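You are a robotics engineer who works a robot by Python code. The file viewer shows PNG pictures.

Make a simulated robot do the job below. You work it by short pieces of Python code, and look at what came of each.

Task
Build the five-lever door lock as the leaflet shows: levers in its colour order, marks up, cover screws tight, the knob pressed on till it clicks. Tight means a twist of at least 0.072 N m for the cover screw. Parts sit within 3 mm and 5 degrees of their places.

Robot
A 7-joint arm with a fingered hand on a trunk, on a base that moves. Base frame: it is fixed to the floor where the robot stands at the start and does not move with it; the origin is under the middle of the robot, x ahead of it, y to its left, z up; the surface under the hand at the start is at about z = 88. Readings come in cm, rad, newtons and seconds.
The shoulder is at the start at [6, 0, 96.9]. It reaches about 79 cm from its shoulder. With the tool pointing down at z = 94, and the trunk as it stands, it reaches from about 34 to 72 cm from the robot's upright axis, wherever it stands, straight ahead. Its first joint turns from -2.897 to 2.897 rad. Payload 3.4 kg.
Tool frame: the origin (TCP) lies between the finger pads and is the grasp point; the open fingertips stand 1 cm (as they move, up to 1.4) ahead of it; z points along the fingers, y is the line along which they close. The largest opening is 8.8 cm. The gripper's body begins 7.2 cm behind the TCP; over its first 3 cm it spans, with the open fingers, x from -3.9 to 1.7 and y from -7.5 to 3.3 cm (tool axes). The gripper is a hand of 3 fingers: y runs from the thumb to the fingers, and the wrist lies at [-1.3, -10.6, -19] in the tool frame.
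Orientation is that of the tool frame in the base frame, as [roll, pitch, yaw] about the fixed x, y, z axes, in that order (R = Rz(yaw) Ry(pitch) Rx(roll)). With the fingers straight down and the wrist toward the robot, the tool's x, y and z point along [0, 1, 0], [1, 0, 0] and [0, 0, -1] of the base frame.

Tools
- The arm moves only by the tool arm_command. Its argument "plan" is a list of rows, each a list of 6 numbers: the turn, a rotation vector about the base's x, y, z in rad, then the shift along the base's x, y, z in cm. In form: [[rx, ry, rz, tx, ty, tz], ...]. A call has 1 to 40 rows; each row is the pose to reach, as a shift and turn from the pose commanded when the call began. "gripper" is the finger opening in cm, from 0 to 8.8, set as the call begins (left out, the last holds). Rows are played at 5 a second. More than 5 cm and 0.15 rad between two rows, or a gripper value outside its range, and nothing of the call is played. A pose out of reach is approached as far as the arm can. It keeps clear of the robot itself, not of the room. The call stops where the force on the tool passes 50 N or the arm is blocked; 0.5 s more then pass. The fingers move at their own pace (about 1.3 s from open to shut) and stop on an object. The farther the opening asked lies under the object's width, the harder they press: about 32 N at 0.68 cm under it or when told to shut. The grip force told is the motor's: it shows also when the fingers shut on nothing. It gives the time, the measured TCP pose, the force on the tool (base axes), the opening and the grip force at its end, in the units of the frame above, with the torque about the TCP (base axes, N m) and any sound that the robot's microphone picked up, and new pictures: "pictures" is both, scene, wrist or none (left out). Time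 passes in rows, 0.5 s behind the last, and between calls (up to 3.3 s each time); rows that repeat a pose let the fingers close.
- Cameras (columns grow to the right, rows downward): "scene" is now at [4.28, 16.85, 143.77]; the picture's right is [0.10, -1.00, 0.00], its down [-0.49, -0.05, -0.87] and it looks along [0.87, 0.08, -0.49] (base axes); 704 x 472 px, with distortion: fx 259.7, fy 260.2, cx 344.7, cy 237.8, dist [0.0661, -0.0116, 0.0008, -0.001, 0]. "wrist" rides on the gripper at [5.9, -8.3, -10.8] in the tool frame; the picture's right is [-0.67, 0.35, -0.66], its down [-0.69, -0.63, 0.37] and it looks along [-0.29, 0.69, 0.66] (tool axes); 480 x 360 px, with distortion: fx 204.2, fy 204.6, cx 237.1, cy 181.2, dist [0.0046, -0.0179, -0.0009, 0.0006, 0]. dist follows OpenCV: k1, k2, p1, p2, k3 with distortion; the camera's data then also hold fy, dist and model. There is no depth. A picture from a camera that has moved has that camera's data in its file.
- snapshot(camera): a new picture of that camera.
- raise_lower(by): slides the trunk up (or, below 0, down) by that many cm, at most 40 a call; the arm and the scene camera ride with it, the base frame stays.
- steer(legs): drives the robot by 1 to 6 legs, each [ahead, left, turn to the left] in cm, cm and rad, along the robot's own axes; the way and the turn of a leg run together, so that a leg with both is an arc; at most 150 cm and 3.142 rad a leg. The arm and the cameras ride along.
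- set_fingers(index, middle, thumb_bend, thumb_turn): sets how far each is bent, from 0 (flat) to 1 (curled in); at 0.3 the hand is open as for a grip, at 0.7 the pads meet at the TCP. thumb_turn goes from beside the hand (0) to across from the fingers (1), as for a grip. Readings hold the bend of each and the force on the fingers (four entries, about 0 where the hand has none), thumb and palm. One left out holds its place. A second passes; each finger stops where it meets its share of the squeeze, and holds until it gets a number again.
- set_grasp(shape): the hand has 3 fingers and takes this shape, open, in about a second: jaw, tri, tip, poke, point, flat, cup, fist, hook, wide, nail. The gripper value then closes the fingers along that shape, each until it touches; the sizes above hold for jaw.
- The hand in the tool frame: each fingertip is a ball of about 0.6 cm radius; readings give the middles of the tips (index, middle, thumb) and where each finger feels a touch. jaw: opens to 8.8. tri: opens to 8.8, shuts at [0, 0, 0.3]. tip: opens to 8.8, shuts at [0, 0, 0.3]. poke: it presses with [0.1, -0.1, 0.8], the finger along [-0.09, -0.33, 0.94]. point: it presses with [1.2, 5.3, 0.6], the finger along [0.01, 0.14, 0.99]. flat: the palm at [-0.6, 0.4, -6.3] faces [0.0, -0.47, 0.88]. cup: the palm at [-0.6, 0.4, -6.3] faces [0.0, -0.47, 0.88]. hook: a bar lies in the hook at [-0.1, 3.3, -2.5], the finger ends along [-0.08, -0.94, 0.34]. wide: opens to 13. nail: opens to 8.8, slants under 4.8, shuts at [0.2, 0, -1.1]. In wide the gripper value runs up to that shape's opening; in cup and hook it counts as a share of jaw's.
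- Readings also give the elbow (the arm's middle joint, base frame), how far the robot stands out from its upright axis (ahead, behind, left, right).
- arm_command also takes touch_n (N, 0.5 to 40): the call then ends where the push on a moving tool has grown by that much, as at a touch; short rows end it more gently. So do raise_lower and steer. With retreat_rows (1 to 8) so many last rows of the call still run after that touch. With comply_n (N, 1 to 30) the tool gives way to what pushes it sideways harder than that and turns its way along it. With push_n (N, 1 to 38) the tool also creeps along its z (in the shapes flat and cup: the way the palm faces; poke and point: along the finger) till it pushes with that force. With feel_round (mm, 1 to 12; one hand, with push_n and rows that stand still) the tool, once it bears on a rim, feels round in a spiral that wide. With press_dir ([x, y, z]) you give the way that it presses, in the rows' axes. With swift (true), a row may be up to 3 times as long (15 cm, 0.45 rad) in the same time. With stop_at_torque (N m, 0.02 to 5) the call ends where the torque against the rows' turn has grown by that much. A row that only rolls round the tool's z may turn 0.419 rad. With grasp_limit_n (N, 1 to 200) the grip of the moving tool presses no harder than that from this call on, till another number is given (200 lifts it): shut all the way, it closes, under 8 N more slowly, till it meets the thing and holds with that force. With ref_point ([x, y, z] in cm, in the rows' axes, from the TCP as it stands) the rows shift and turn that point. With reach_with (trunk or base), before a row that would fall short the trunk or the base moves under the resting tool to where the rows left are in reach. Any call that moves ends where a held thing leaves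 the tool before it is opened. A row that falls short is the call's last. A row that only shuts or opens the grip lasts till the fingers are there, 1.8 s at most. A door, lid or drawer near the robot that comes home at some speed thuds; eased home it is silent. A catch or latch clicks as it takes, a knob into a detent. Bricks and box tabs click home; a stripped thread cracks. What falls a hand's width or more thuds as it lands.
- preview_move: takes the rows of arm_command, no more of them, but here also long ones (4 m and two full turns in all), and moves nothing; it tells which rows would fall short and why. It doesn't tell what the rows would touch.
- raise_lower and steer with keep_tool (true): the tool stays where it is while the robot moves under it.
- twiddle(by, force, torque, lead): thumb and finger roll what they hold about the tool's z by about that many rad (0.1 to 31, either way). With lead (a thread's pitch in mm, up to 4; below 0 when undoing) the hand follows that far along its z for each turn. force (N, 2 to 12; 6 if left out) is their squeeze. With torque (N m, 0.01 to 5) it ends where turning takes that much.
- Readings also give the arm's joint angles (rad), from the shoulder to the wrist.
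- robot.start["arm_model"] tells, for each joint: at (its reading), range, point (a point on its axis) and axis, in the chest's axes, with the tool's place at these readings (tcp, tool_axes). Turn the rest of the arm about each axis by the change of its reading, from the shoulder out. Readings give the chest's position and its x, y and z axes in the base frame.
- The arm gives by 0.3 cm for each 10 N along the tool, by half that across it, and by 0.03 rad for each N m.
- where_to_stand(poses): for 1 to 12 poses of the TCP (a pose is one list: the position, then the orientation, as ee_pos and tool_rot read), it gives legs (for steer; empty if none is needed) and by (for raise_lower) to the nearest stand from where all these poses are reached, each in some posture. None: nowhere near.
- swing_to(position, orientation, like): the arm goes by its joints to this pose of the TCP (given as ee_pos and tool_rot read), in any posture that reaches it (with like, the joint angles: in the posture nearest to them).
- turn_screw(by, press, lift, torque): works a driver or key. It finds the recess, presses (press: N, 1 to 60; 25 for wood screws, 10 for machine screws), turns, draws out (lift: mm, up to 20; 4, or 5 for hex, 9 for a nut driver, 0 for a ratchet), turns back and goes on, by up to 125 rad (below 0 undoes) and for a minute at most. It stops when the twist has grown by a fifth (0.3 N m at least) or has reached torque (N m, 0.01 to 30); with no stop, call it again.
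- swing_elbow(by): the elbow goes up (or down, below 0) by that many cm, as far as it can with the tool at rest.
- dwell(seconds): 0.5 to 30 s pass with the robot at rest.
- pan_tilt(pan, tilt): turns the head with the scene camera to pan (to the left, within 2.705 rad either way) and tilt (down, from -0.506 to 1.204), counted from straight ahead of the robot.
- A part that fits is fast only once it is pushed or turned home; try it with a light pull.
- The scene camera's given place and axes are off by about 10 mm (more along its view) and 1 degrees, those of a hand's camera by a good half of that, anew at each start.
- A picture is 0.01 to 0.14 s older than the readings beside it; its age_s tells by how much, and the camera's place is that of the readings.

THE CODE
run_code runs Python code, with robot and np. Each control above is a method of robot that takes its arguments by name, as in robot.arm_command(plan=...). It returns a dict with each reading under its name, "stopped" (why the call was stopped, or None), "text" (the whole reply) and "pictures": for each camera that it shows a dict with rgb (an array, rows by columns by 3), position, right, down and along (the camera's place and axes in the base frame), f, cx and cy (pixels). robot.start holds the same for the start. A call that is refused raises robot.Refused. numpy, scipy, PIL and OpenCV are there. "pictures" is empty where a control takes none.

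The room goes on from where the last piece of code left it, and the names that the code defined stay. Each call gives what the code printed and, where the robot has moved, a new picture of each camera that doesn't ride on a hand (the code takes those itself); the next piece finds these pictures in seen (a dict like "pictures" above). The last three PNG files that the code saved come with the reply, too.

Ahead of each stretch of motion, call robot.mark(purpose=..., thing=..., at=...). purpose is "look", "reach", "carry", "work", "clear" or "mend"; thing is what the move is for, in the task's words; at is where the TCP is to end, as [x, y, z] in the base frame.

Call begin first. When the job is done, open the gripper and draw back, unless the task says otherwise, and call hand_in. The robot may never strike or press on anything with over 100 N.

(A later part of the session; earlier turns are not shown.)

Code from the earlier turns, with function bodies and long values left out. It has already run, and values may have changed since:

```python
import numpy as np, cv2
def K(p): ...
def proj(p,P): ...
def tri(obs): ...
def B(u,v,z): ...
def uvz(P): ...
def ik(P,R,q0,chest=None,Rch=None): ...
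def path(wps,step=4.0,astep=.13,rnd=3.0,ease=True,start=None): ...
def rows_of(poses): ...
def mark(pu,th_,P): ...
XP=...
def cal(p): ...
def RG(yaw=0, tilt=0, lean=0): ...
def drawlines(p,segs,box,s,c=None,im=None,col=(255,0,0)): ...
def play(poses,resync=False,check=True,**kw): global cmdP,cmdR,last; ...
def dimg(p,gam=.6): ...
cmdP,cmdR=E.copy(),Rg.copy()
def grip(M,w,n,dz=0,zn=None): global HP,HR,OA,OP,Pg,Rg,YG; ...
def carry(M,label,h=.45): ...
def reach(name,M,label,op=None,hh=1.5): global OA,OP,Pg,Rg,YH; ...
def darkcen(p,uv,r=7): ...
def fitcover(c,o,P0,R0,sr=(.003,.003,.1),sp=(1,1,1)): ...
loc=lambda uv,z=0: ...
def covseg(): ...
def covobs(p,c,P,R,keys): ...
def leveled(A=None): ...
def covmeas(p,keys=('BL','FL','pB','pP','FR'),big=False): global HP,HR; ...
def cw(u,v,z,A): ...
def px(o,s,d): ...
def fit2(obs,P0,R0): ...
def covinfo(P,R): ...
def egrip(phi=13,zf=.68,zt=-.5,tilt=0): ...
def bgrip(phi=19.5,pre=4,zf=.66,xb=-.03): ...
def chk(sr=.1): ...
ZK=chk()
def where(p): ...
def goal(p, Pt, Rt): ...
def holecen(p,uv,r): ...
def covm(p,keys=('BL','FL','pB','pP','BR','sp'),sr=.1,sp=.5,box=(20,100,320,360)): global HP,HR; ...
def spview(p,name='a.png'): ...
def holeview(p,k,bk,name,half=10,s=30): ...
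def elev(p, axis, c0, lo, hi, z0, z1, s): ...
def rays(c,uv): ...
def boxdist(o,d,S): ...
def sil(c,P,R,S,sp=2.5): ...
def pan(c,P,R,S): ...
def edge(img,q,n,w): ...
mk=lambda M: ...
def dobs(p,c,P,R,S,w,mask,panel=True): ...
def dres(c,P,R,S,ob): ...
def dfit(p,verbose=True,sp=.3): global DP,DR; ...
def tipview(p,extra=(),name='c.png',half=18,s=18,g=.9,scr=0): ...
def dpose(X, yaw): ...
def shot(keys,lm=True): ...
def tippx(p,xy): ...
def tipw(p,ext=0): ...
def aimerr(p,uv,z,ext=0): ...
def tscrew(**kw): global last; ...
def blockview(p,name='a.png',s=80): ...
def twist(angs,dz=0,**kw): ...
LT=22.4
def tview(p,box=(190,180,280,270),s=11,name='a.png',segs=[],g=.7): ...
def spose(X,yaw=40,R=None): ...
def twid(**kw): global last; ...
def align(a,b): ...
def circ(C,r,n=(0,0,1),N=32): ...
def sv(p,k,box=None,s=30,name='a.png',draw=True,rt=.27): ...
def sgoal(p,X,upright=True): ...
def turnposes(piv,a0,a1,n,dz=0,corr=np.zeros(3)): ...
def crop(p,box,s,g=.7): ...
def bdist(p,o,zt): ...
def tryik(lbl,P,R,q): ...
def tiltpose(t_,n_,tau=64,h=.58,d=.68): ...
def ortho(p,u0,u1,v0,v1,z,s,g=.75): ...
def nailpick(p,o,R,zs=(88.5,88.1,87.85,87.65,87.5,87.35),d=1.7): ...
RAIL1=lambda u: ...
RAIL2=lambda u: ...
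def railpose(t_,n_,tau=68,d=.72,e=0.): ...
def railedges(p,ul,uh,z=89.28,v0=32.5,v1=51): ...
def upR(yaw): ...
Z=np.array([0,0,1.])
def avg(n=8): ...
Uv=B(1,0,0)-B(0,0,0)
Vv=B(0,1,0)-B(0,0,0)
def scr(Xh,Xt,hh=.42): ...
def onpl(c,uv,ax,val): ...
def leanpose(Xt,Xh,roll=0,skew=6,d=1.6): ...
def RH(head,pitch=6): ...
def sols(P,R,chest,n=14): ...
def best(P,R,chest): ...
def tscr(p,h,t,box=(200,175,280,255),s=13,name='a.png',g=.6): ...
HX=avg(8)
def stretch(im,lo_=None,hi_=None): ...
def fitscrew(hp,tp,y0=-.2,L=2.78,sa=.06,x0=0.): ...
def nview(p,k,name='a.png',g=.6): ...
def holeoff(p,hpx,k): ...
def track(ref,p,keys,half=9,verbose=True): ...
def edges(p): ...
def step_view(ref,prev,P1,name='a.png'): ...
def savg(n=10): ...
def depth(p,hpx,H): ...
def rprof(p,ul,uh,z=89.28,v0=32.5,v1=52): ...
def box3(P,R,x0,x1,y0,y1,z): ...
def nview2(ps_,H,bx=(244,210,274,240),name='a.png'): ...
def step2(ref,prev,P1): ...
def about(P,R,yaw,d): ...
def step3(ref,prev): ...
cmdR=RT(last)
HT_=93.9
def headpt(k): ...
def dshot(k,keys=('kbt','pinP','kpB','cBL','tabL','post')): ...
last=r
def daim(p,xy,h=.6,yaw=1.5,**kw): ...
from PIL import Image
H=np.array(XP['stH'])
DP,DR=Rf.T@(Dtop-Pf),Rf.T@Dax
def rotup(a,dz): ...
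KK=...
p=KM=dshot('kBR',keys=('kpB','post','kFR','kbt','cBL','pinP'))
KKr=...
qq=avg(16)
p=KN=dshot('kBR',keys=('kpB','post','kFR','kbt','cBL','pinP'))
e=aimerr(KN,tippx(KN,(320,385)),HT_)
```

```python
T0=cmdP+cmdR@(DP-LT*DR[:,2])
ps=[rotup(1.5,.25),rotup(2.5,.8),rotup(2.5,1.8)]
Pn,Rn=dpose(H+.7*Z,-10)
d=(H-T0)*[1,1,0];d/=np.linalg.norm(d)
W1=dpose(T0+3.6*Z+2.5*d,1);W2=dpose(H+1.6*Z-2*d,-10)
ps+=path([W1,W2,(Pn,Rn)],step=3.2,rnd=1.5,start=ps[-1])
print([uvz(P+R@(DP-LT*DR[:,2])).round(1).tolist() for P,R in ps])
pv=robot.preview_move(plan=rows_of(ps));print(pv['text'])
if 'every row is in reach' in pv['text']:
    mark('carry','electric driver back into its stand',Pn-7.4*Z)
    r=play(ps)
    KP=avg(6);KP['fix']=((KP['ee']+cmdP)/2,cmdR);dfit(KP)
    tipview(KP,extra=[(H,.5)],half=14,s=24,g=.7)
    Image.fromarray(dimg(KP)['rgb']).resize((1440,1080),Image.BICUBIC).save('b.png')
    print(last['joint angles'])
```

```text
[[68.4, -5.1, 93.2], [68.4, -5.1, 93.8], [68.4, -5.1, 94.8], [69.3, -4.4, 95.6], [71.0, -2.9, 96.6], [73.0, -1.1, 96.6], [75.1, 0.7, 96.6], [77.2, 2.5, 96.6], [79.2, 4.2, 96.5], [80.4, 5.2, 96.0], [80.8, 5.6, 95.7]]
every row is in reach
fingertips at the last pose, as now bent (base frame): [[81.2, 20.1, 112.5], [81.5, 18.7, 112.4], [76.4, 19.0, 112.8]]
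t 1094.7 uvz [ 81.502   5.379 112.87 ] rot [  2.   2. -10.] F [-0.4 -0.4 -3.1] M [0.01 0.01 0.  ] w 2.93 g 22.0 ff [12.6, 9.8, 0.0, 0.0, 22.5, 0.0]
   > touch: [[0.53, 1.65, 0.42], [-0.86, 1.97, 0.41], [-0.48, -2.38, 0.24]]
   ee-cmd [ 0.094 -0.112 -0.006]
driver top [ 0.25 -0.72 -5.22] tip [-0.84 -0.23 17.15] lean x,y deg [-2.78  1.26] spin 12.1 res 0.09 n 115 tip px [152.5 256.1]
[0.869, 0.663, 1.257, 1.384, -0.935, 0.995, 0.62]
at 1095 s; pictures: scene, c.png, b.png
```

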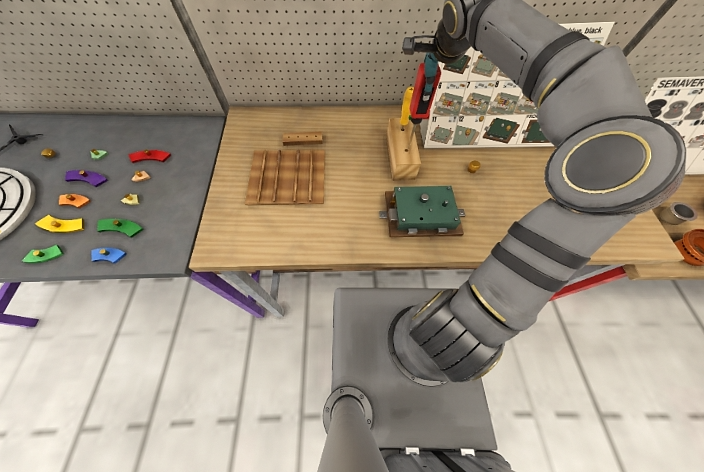

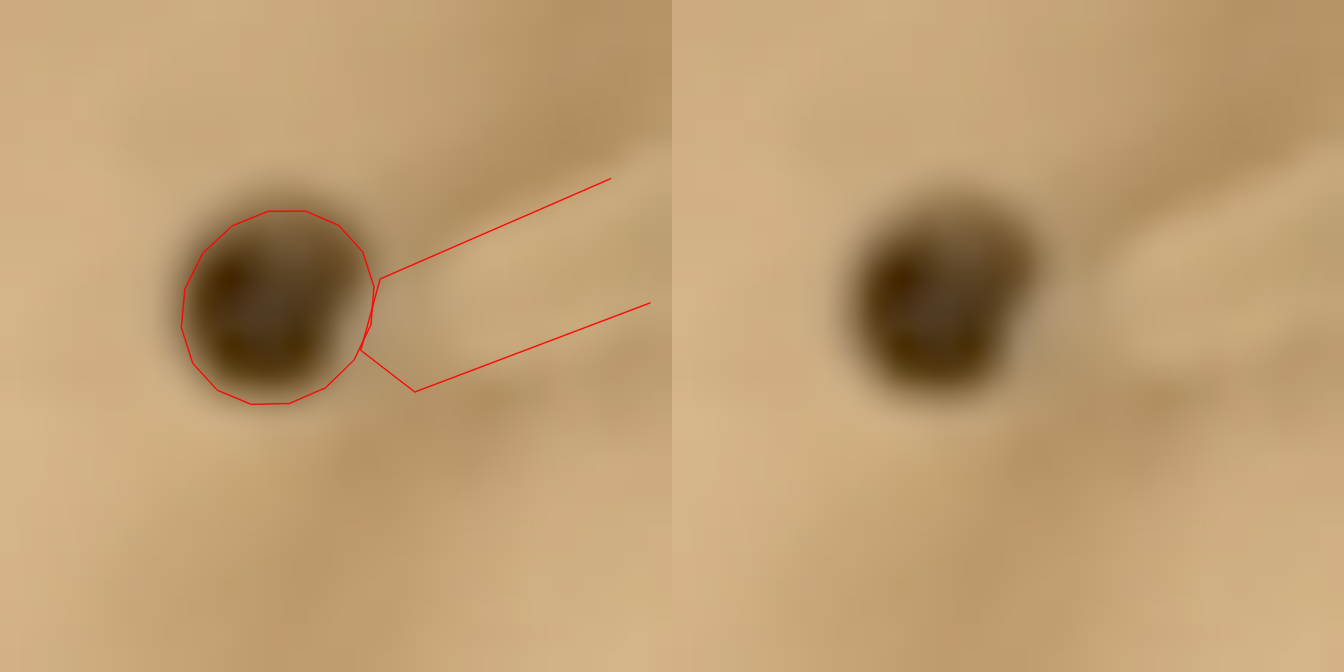

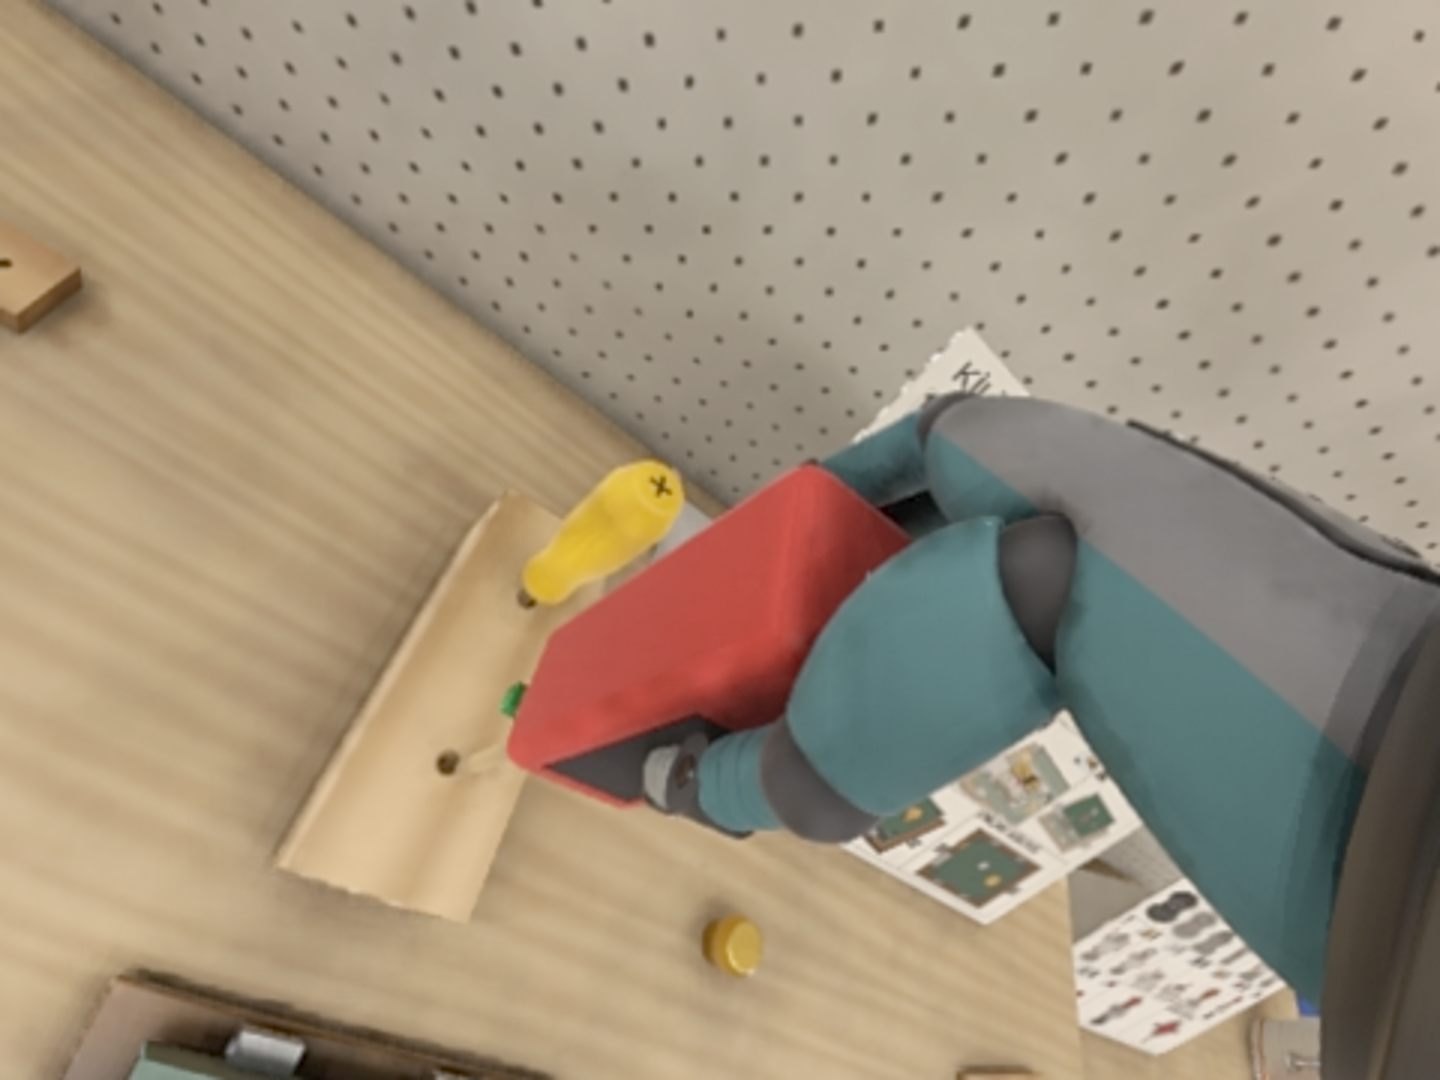

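```python
e=aimerr(KP,tippx(KP,(277,299)),H[2])
T=cmdP+cmdR@(DP-LT*DR[:,2]);Tc=T-e*[1,1,0]*.9
ps=[dpose(T+(Tc-T)*.6-.08*Z,-10),dpose(Tc-.2*Z,-10)]+[dpose(Tc-d*Z,-10) for d in (.6,1.2,2.1,3.1,4.1,5.1,6.0,6.7,7.1,7.4,7.6)]
r=play(ps,touch_n=5)
KQ=avg(6);KQ['fix']=((KQ['ee']+cmdP)/2,cmdR);dfit(KQ)
print('top w',uvz(KQ['fix'][0]+KQ['fix'][1]@DP),'tip w',uvz(tipw(KQ)))
Image.fromarray(dimg(KQ)['rgb']).resize((1440,1080),Image.BICUBIC).save('b.png')
```

```text
tip [80.645  5.295 95.722] target [80.853  5.654 95.03 ] tip-target [-0.207 -0.359  0.692] driver lean uv deg [-0.7 -0.8]
t 1098.8 uvz [ 81.41    5.487 105.55 ] rot [  3.2   1.4 -10.1] F [-0.5 -0.5  0.8] M [0.03 0.01 0.01] w 2.93 g 21.9 ff [12.8, 9.4, 0.0, 0.1, 22.9, 0.0]
   > touch: [[0.53, 1.57, 0.52], [-0.92, 2.0, 0.39], [-0.58, -2.35, 0.15]]
   ee-cmd [ 0.026 -0.089  0.265]
driver top [ 0.21 -0.7  -5.23] tip [-0.77 -0.27 17.14] lean x,y deg [-2.5   1.11] spin 12.1 res 0.07 n 114 tip px [151.9 256. ]
top w [ 80.811   5.585 110.67 ] tip w [80.773  5.705 88.27 ]
at 1099 s; pictures: scene, b.png
```

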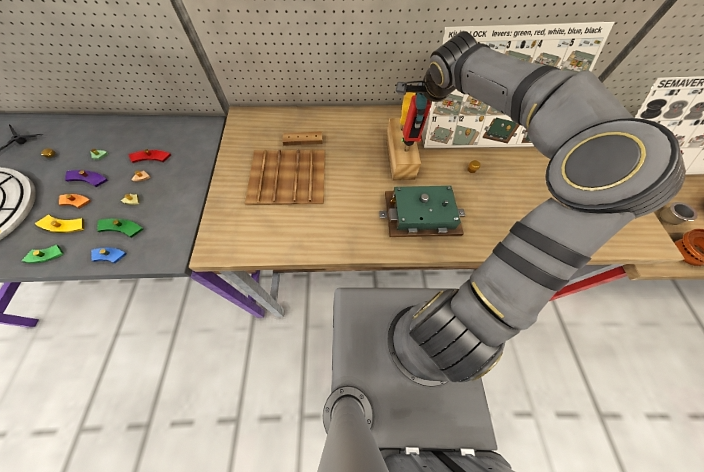

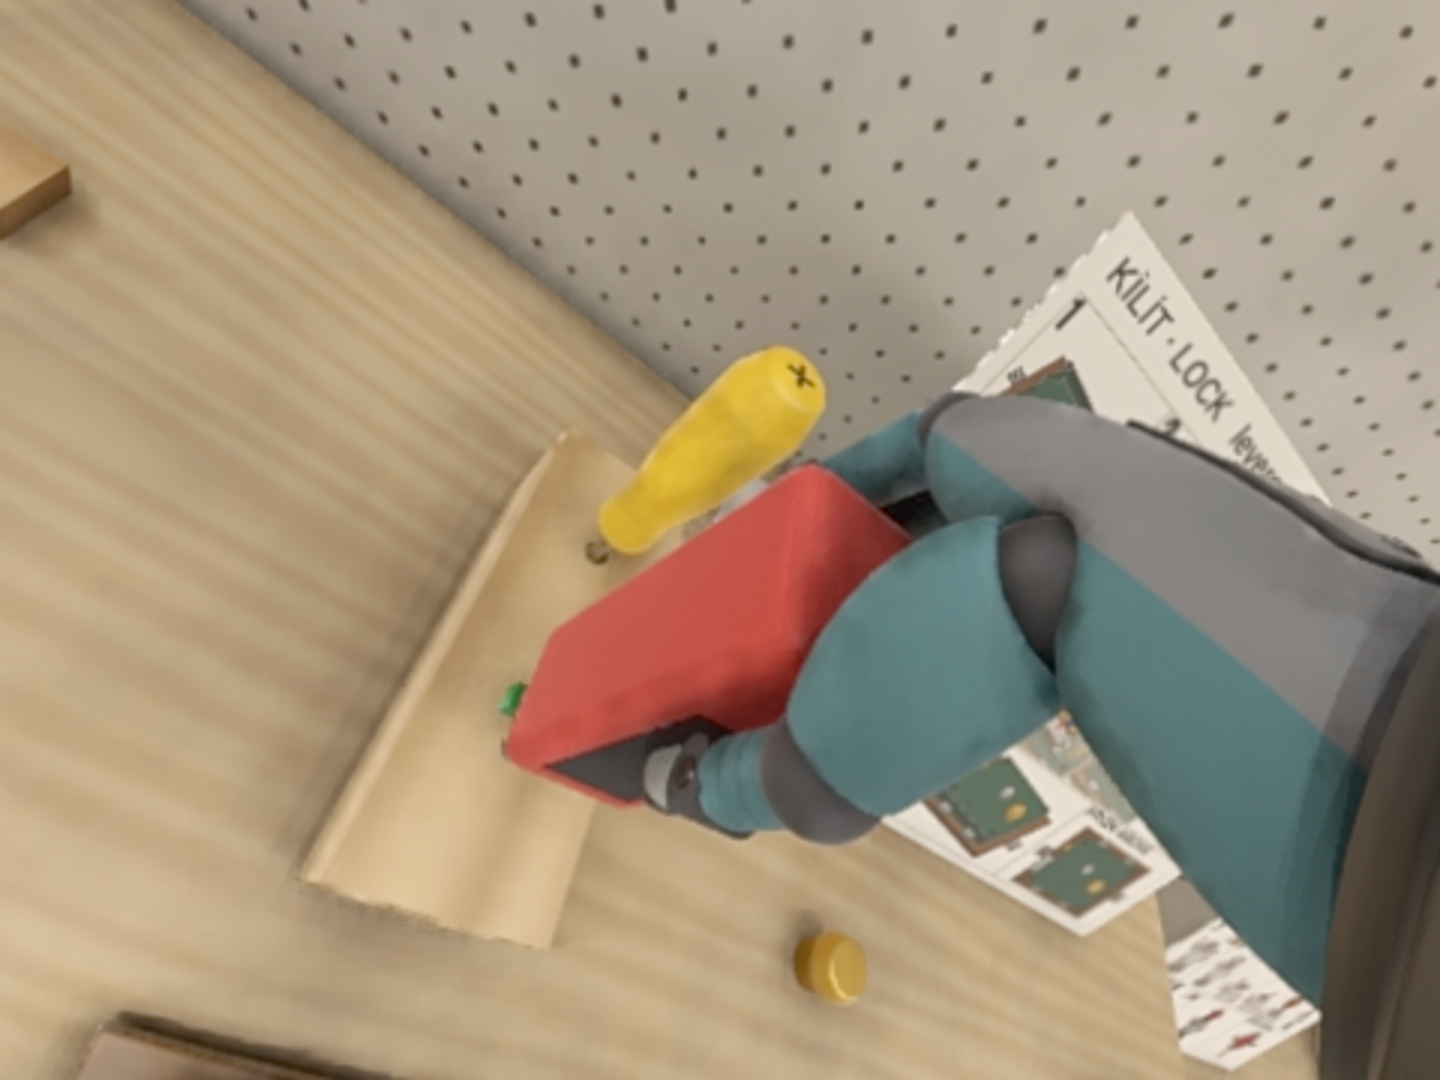

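```python
K0=B(78.9,-16.2,89.5)
names=['KQ','KP','KB','KA','KC','IT','IU','HX','IG','E1','E2','E3','E4','E5','ZK','ZL','ZQ','FI','GU']
ims=[]
for n in names:
    q=globals().get(n)
    if q is None or not isinstance(q,dict): print(n,'none');continue
    try: c=cal(q)
    except Exception as ex: print(n,ex);continue
    uv=proj(c,K0);dist=np.linalg.norm(c['position']-K0)
    print(n,q.get('cam'),np.round(uv),'dist %.1f'%dist,'elev %.0f'%np.degrees(np.arcsin((c['position'][2]-K0[2])/dist)),uvz(c['position']))
    half=int(max(12,2.8*204/dist))
    im=cv2.getRectSubPix(q['rgb'],(2*half,2*half),tuple(map(float,uv)))
    im=cv2.resize(im,(280,280),interpolation=cv2.INTER_CUBIC);cv2.putText(im,n,(3,16),0,.6,(0,255,255),1);ims.append(im)
while len(ims)%5: ims.append(np.zeros((280,280,3),np.uint8))
Image.fromarray(np.vstack([np.hstack(ims[i:i+5]) for i in range(0,len(ims),5)])).save('a.png')
```

```text
KQ wrist [277. 324.] dist 39.2 elev 43 [ 74.431  11.997 116.317]
KP wrist [244. 317.] dist 44.6 elev 50 [ 74.622  12.05  123.767]
KB wrist [282. 334.] dist 39.2 elev 44 [ 73.555  11.351 116.883]
KA wrist [247. 329.] dist 45.0 elev 51 [ 73.812  11.567 124.495]
KC wrist [253. 364.] dist 39.1 elev 44 [ 71.553  10.801 116.754]
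IT wrist [226. 343.] dist 44.3 elev 51 [ 72.556  10.896 123.974]
IU wrist [260. 347.] dist 39.2 elev 45 [ 73.132  11.036 117.067]
HX wrist [237. 185.] dist 37.9 elev 18 [ 46.205  -1.098 101.151]
IG wrist [236. 185.] dist 37.3 elev 15 [46.017 -1.454 99.101]
E1 wrist [268. 291.] dist 37.0 elev 42 [ 58.331   2.366 114.065]
E2 wrist [229. 343.] dist 43.7 elev 50 [ 72.484  10.931 123.182]
E3 wrist [255. 350.] dist 39.1 elev 44 [ 72.588  11.043 116.832]
E4 wrist [255. 350.] dist 39.1 elev 44 [ 72.588  11.043 116.832]
E5 wrist [224. 341.] dist 44.8 elev 51 [ 72.606  10.98  124.525]
ZK wrist [274. 132.] dist 26.1 elev 29 [ 56.42  -20.141 102.176]
ZL wrist [322. 285.] dist 36.8 elev 28 [ 55.287   5.891 106.994]
ZQ wrist [337. 287.] dist 35.4 elev 26 [ 55.441   5.35  105.004]
FI wrist [247. 353.] dist 39.1 elev 45 [ 72.89   10.965 117.023]
GU wrist [286. 310.] dist 28.5 elev 34 [ 57.473  -6.179 105.357]
at 1099 s; pictures: a.png
```

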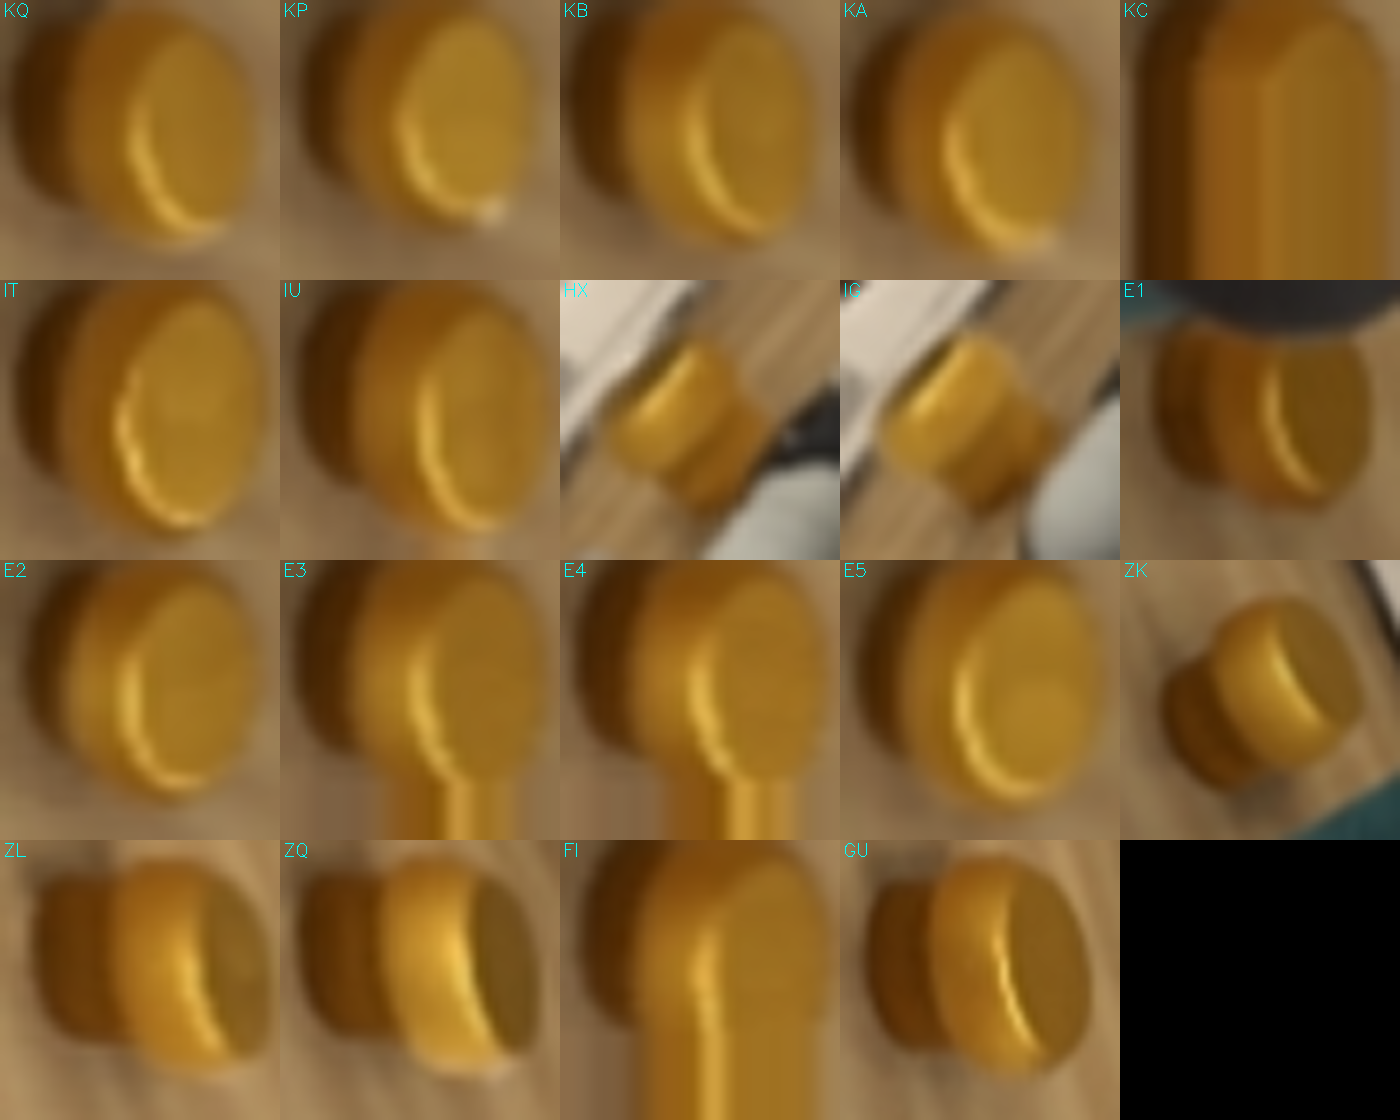

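```python
rd={'KQ':(197,130),'KP':(186,116),'KB':(188,127),'KA':(178,140),'IT':(186,130),'IU':(202,135),'E2':(186,125),'ZK':(202,108),'ZL':(232,130),'ZQ':(224,127),'GU':(205,128)}
obs=[]
for n,xy in rd.items():
    q=globals()[n];c=cal(q);uv=proj(c,K0);dist=np.linalg.norm(c['position']-K0);half=int(max(12,2.8*204/dist))
    obs.append((c,uv+(np.array(xy)+.5-140)/(140/half)))
X=tri(obs);print(X)
Xt=X[0] if isinstance(X,tuple) else X
print(uvz(Xt))
print([k for k in XP if k.startswith('lf')],[uvz(np.array(XP[k])) for k in XP if k.startswith('lf')])
```

```text
(array([80.725, -2.096, 90.729]), [array([-0.1, -0.3]), array([0.2, 1. ]), array([0.9, 0.1]), array([ 0.9, -1.1]), array([0.6, 0.1]), array([-0.3, -0.2]), array([0.4, 0.6]), array([-0.8, -1.3]), array([-1.9, -0.2]), array([-0.8,  0.1]), array([ 0.4, -0.6])])
[ 79.135 -16.082  90.729]
['lf0', 'lf1', 'lf3', 'lf4', 'lf5', 'lf9', 'lf11', 'lf13', 'lf14', 'lf15', 'lf16', 'lf17', 'lf18', 'lf19', 'lf20', 'lf21', 'lf22', 'lf23', 'lf24', 'lf25', 'lf26', 'lf27', 'lf28', 'lf29', 'lf31', 'lf32', 'lf33', 'lf34', 'lf35', 'lf36', 'lf37', 'lf38', 'lf39', 'lf40', 'lf42'] [array([ 92.084, -11.946,  95.599]), array([ 96.384, -19.86 , 103.201]), array([100.896, -19.964, 110.874]), array([ 96.997, -11.84 , 104.149]), array([ 89.562, -20.41 ,  91.379]), array([ 92.021, -21.897,  95.779]), array([ 90.736, -20.177,  93.44 ]), array([ 98.581, -10.169, 106.745]), array([ 99.943, -13.013, 109.126]), array([ 91.987, -17.27 ,  95.51 ]), array([ 96.519, -16.232, 103.379]), array([ 97.661, -17.356, 105.34 ]), array([ 94.358, -15.621,  99.608]), array([ 95.165, -11.039, 100.895]), array([ 96.648,  -8.255, 103.425]), array([ 94.972, -19.06 , 100.799]), array([100.566, -22.33 , 113.016]), array([ 99.449, -18.502, 108.205]), array([ 88.954, -18.418,  90.317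]), array([ 98.66 , -21.609, 107.142]), array([ 92.64 , -19.022,  96.756]), array([ 90.622, -17.407,  93.225]), array([ 89.603, -23.168,  91.406]), array([93.695, -8.785, 98.288]), array([ 93.991, -11.736,  98.934]), array([ 90.453, -12.686,  92.863]), array([ 95.521, -13.82 , 101.727]), array([ 94.785,  -8.521, 100.187]), array([ 95.406, -21.842, 101.688]), array([ 93.822, -19.674,  98.846]), array([ 90.019, -15.242,  92.105]), array([ 99.62 , -15.891, 108.672]), array([ 93.118, -14.175,  97.43 ]), array([ 98.538, -13.642, 106.216]), array([ 88.583, -16.366,  89.675])]
at 1099 s; pictures: none, as the robot has not moved
```

```python
KN0=Xt*[1,1,0]
prof=[(1.25,88.03),(1.25,89.3),(1.55,89.6),(1.55,90.35),(1.25,90.73)]
ims=[]
for n in ['ZK','GU','HX','IG','KQ','IU','ZQ','KP']:
    q=globals()[n];c=cal(q);uv=proj(c,KN0+89.4*Z);dist=np.linalg.norm(c['position']-K0);half=int(max(12,3*204/dist))
    box=tuple(int(x) for x in (uv[0]-half,uv[1]-half,uv[0]-half+2*half,uv[1]-half+2*half));box=(box[0],box[1],box[0]+2*half,box[1]+2*half)
    segs=sum([circ(KN0+z*Z,r) for r,z in (prof[0],prof[2],prof[4])],[])
    im=drawlines(dimg(q,.8),segs,box,350/(2*half));ims.append(cv2.resize(im,(350,350)))
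Image.fromarray(np.vstack([np.hstack(ims[:4]),np.hstack(ims[4:])])).save('a.png')
LF=np.array([XP[k] for k in XP if k.startswith('lf') and k!='lf24']);c0=LF.mean(0);nn=np.linalg.svd(LF-c0)[2][2]
up=Z-nn*(nn@Z);up/=np.linalg.norm(up);rt=-Vv-nn*(nn@-Vv);rt-=up*(up@rt);rt/=np.linalg.norm(rt)
def leaf(q,x0,x1,y0,y1,s):
    xs=x0+(np.arange(int((x1-x0)*s))+.5)/s;ys=y1-(np.arange(int((y1-y0)*s))+.5)/s
    XX,YY=np.meshgrid(xs,ys);Q=c0+XX[...,None]*rt+YY[...,None]*up
    uv=proj(cal(q),Q.reshape(-1,3)).reshape(*XX.shape,2).astype(np.float32)
    return cv2.remap(q['rgb'],uv[...,0],uv[...,1],cv2.INTER_CUBIC)
print(uvz(c0))
Image.fromarray(np.vstack([leaf(q,-15,28,-14,-3,32) for q in (ZK,KQ,HX)])).save('b.png')
```

```text
[ 94.812 -16.133 100.46 ]
at 1099 s; pictures: a.png, b.png
```

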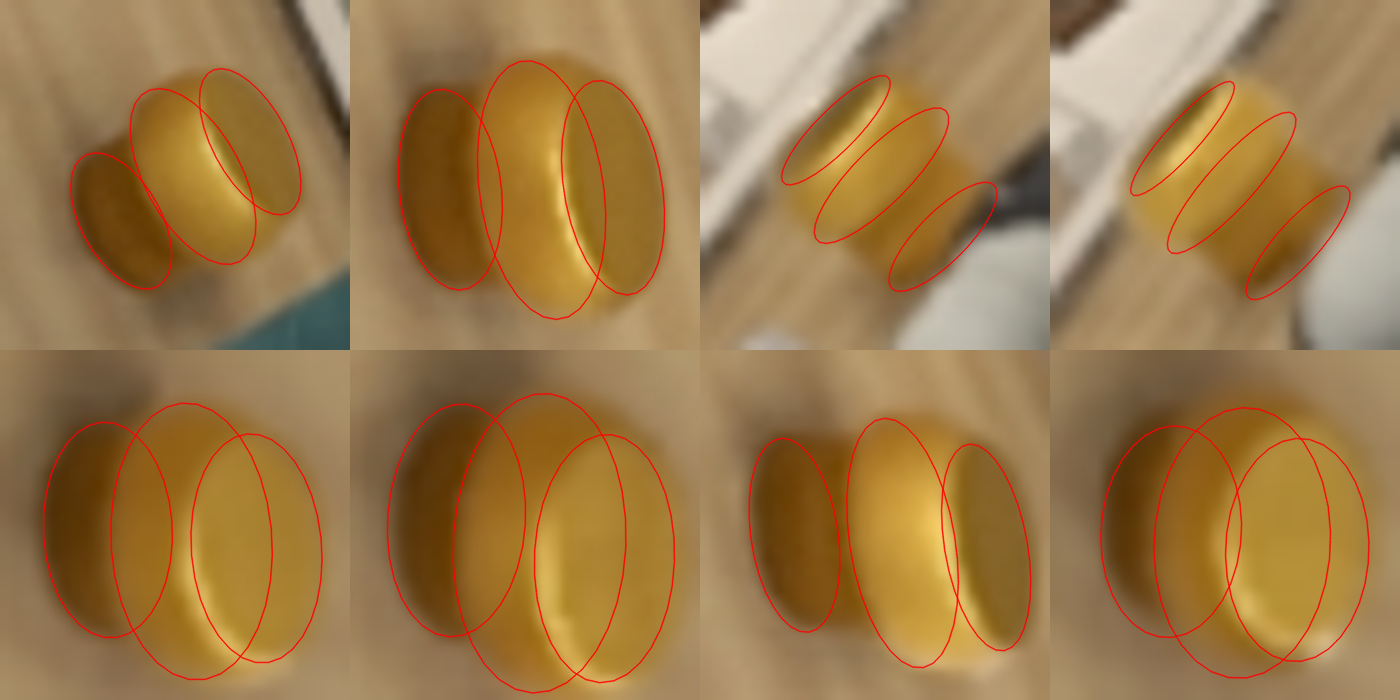

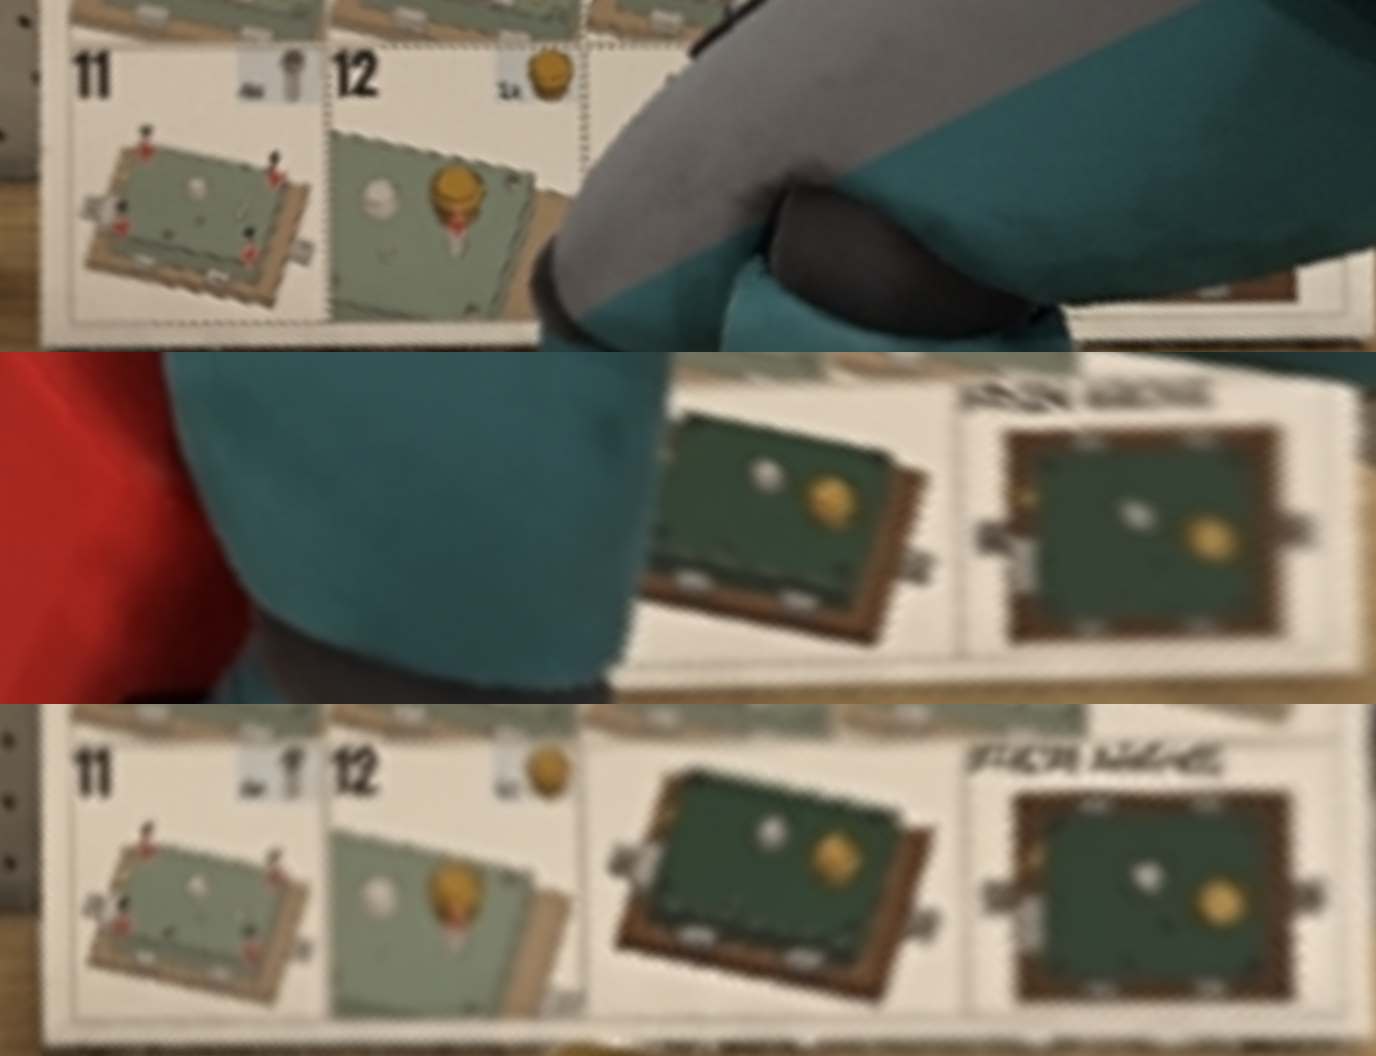

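```python
PO=np.array(XP['post']);print(uvz(PO))
q0=np.array(last['joint angles'])
for nm,P in (('knob',KN0+90.3*Z),('post',PO*[1,1,0]+95.5*Z)):
    for y in (-60,-45,-30,-15,0,15,30,45,60):
        o=ik(P,RG(y),q0)
        Wp=P+RG(y)@np.array([-1.3,-10.6,-19]);sh=np.array(last['chest position'])+6*np.array(last['chest axes'][0])
        print(nm,y,[np.round(a,2) for a in o] if isinstance(o,tuple) else np.round(o,2),'wrist dist %.1f'%np.linalg.norm(Wp-sh))
```

```text
[62.739 -3.101 94.587]
knob -60 [array([ 0.79,  0.93,  0.68,  1.46, -1.46,  0.84,  1.61]), np.float64(0.0)] wrist dist 47.2
knob -45 [array([ 0.89,  0.91,  0.73,  1.53, -1.49,  0.66,  1.4 ]), np.float64(0.0)] wrist dist 46.0
knob -30 [array([ 0.98,  0.91,  0.76,  1.55, -1.41,  0.49,  1.06]), np.float64(0.0)] wrist dist 45.7
knob -15 [array([ 1.11,  1.  ,  0.89,  1.52, -1.24,  0.44,  0.55]), np.float64(0.0)] wrist dist 46.2
knob 0 [array([ 1.23,  1.19,  1.11,  1.44, -1.11,  0.55,  0.03]), np.float64(0.0)] wrist dist 47.6
knob 15 [array([ 1.26,  1.35,  1.26,  1.31, -1.01,  0.73, -0.43]), np.float64(0.0)] wrist dist 49.7
knob 30 [array([ 1.21,  1.46,  1.36,  1.12, -0.92,  0.94, -0.82]), np.float64(0.0)] wrist dist 52.2
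knob 45 [array([ 1.08,  1.52,  1.41,  0.86, -0.84,  1.18, -1.17]), np.float64(0.0)] wrist dist 54.9
knob 60 [array([ 0.74,  1.57,  1.38,  0.24, -0.74,  1.53, -1.59]), np.float64(0.07)] wrist dist 57.7
post -60 [array([ 1.01,  0.17,  0.97,  2.35, -1.25,  0.7 ,  1.97]), np.float64(0.0)] wrist dist 28.6
post -45 [array([ 1.09,  0.07,  0.95,  2.42, -1.31,  0.43,  1.79]), np.float64(0.0)] wrist dist 26.9
post -30 [array([ 1.14,  0.02,  0.89,  2.46, -1.34,  0.18,  1.55]), np.float64(0.0)] wrist dist 26.0
post -15 [array([ 1.79,  0.11,  1.45,  2.46, -0.95,  0.05,  0.81]), np.float64(0.0)] wrist dist 26.1
post 0 [array([ 1.89,  0.66,  1.55,  2.41, -1.36,  0.34,  0.68]), np.float64(0.0)] wrist dist 27.2
post 15 [array([ 1.89,  0.97,  1.56,  2.34, -1.21,  0.52,  0.15]), np.float64(0.0)] wrist dist 29.1
post 30 [array([ 1.86,  1.19,  1.58,  2.24, -1.09,  0.71, -0.28]), np.float64(0.0)] wrist dist 31.5
post 45 [array([ 1.79,  1.33,  1.59,  2.12, -0.99,  0.9 , -0.62]), np.float64(0.0)] wrist dist 34.2
post 60 [array([ 1.71,  1.4 ,  1.6 ,  2.  , -0.91,  1.09, -0.9 ]), np.float64(0.0)] wrist dist 37.0
at 1099 s; pictures: none, as the robot has not moved
```

```python
Pf,Rf=KQ['fix'];Dtop=Pf+Rf@DP;Dax=Rf@DR
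Pup=cmdP+7.0*Z-.35*Uv
mark('clear','electric driver, left in its stand',Pup)
ps=[(cmdP.copy(),cmdR.copy())]*2+path([(cmdP+2*Z-.35*Uv,None),(Pup,None)],step=2.2,ease=False)
r=play(ps,gripper=6.2)
Rk=RG(10);Pk=KN0+93.0*Z
ps=path([(B(80,-3,113),RG(-3)),(KN0+100*Z+1.5*Vv,RG(9)),(Pk,Rk)],step=4.2,rnd=5)
print([uvz(P).round(1).tolist() for P,R in ps])
mark('reach','knob',KN0+90.3*Z)
r=play(ps,gripper=5.2)
KR=avg(8);KR['fix']=((KR['ee']+cmdP)/2,cmdR)
Image.fromarray(dimg(KR)['rgb']).resize((1440,1080),Image.BICUBIC).save('b.png')
def kview(q,C,ax=Z,name='c.png',half=38,s=9,g=.8,extra=[]):
    c=cal(q);uv=proj(c,C+1.4*ax).astype(int);box=(uv[0]-half,uv[1]-half,uv[0]+half,uv[1]+half)
    segs=sum([circ(C+z*ax,r,ax) for r,z in KPROF],[])+list(extra)
    Image.fromarray(np.hstack([drawlines(dimg(q,g),segs,box,s),drawlines(dimg(q,g),[],box,s)])).save(name);q['_t']=(box[:2],s,2*half*s)
KPROF=[(1.27,0),(1.6,2.0),(1.27,2.7)]
kview(KR,KN0+88.03*Z)
print(last['joint angles'])
```

```text
t 1101.5 uvz [ 81.031   5.411 112.32 ] rot [  3.2   1.5 -10.1] F [-0.5  0.7  0.1] M [-0.01 -0.01  0.  ] w 6.37 g 0.1 ff [0.0, 0.1, 0.0, 0.0, 0.0, 0.0]
   ee-cmd [-0.002 -0.165  0.035]
[[80.8, 3.4, 112.5], [80.3, -0.5, 112.7], [80.0, -3.8, 111.6], [79.7, -6.6, 109.0], [79.5, -9.2, 106.0], [79.3, -11.8, 103.1], [79.2, -14.1, 100.0], [79.1, -15.4, 96.3], [79.1, -15.9, 94.0], [79.1, -16.1, 93.0]]
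t 1104.2 uvz [ 79.399 -16.224  93.15 ] rot [0.3 0.3 9.7] F [-0.4  0.9  0.4] M [-0.01  0.01  0.  ] w 5.36 g 0.0 ff [0.0, 0.0, 0.1, 0.0, 0.0, 0.1]
   ee-cmd [ 0.264 -0.142  0.15 ]
[1.257, 1.25, 1.237, 1.332, -0.977, 0.719, -0.305]
at 1104 s; pictures: scene, b.png, c.png
```

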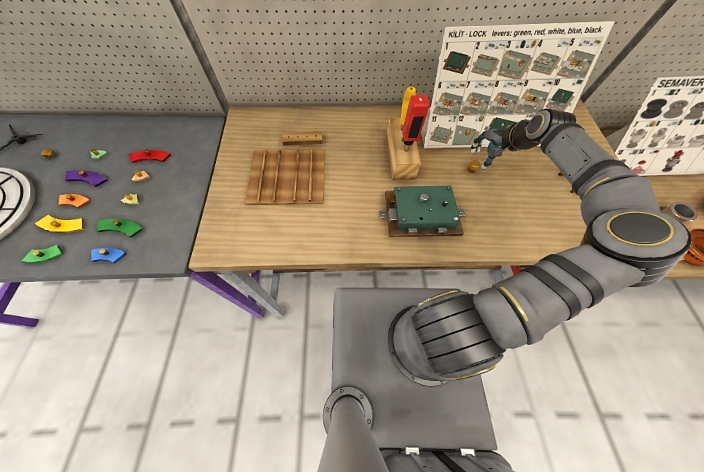

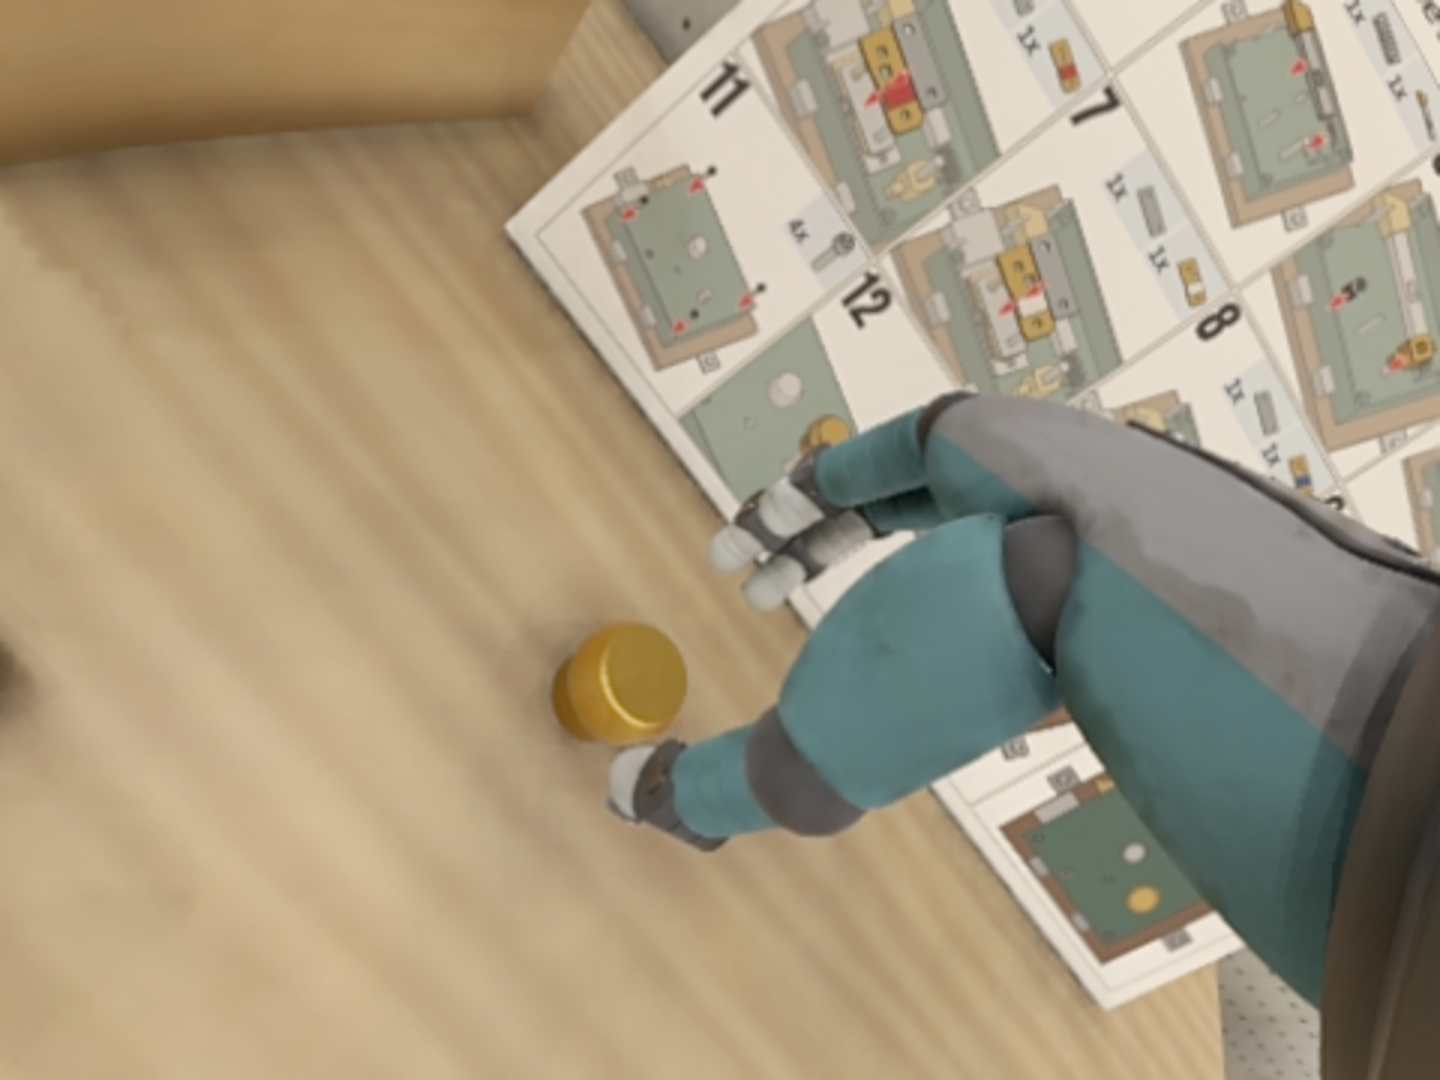

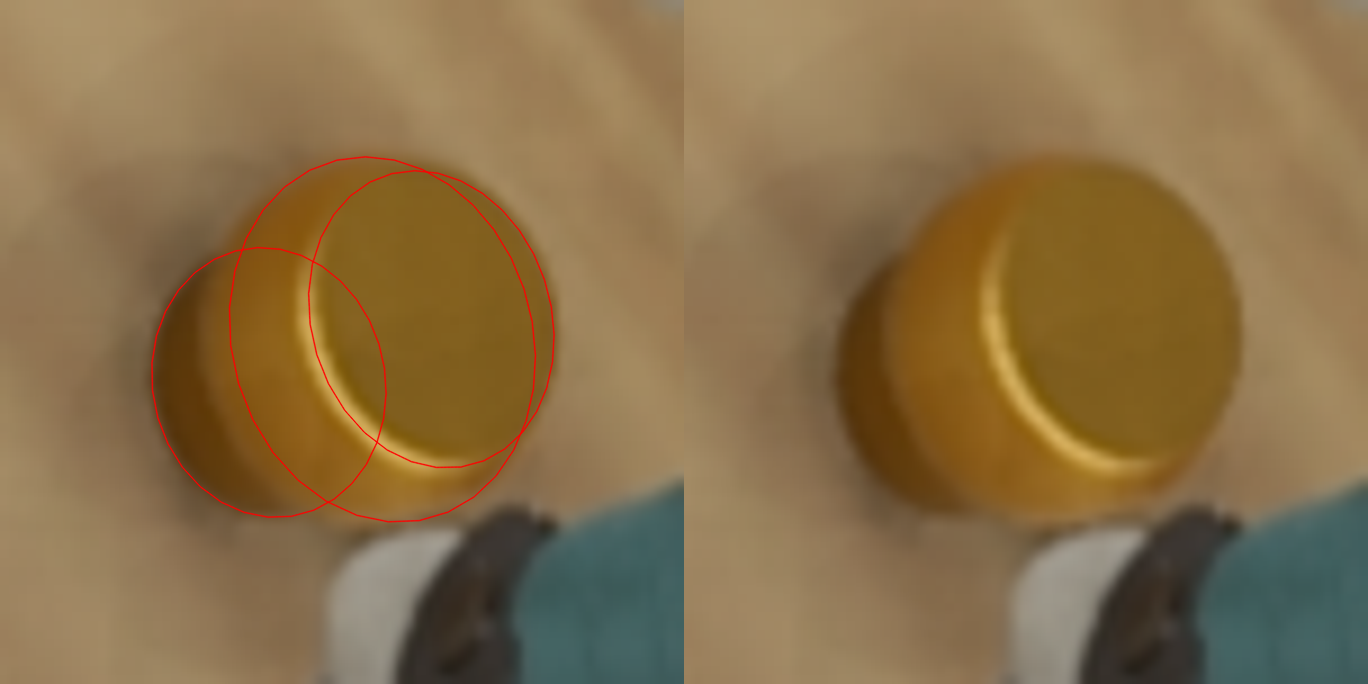

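```python
off=(KR['fix'][0]-cmdP)*[1,1,0]
Pg=KN0+90.22*Z-Rk@np.array([-.12,-.15,0])-off*.8
r=play(path([(Pg,Rk)],step=1.2),touch_n=None) if False else play(path([(Pg,Rk)],step=1.2))
KS=avg(6);KS['fix']=((KS['ee']+cmdP)/2,cmdR);kview(KS,KN0+88.03*Z,half=46,s=7)
print('knob in tool',np.round(KS['fix'][1].T@(KN0+90.03*Z-KS['fix'][0]),2),last['fingertips'])
```

```text
t 1105.5 uvz [ 79.214 -16.008  90.42 ] rot [0.3 0.2 9.7] F [0.2 0.1 0.4] M [ 0.01 -0.01  0.  ] w 5.36 g 0.0 ff [0.0, 0.1, 0.0, 0.0, 0.0, 0.0]
   ee-cmd [ 0.057 -0.127  0.2  ]
knob in tool [-0.13 -0.07  0.29] [[0.5, 3.28, 0.38], [-0.83, 3.13, 0.36], [0.03, -3.28, 0.37]]
at 1105 s; pictures: scene, c.png
```

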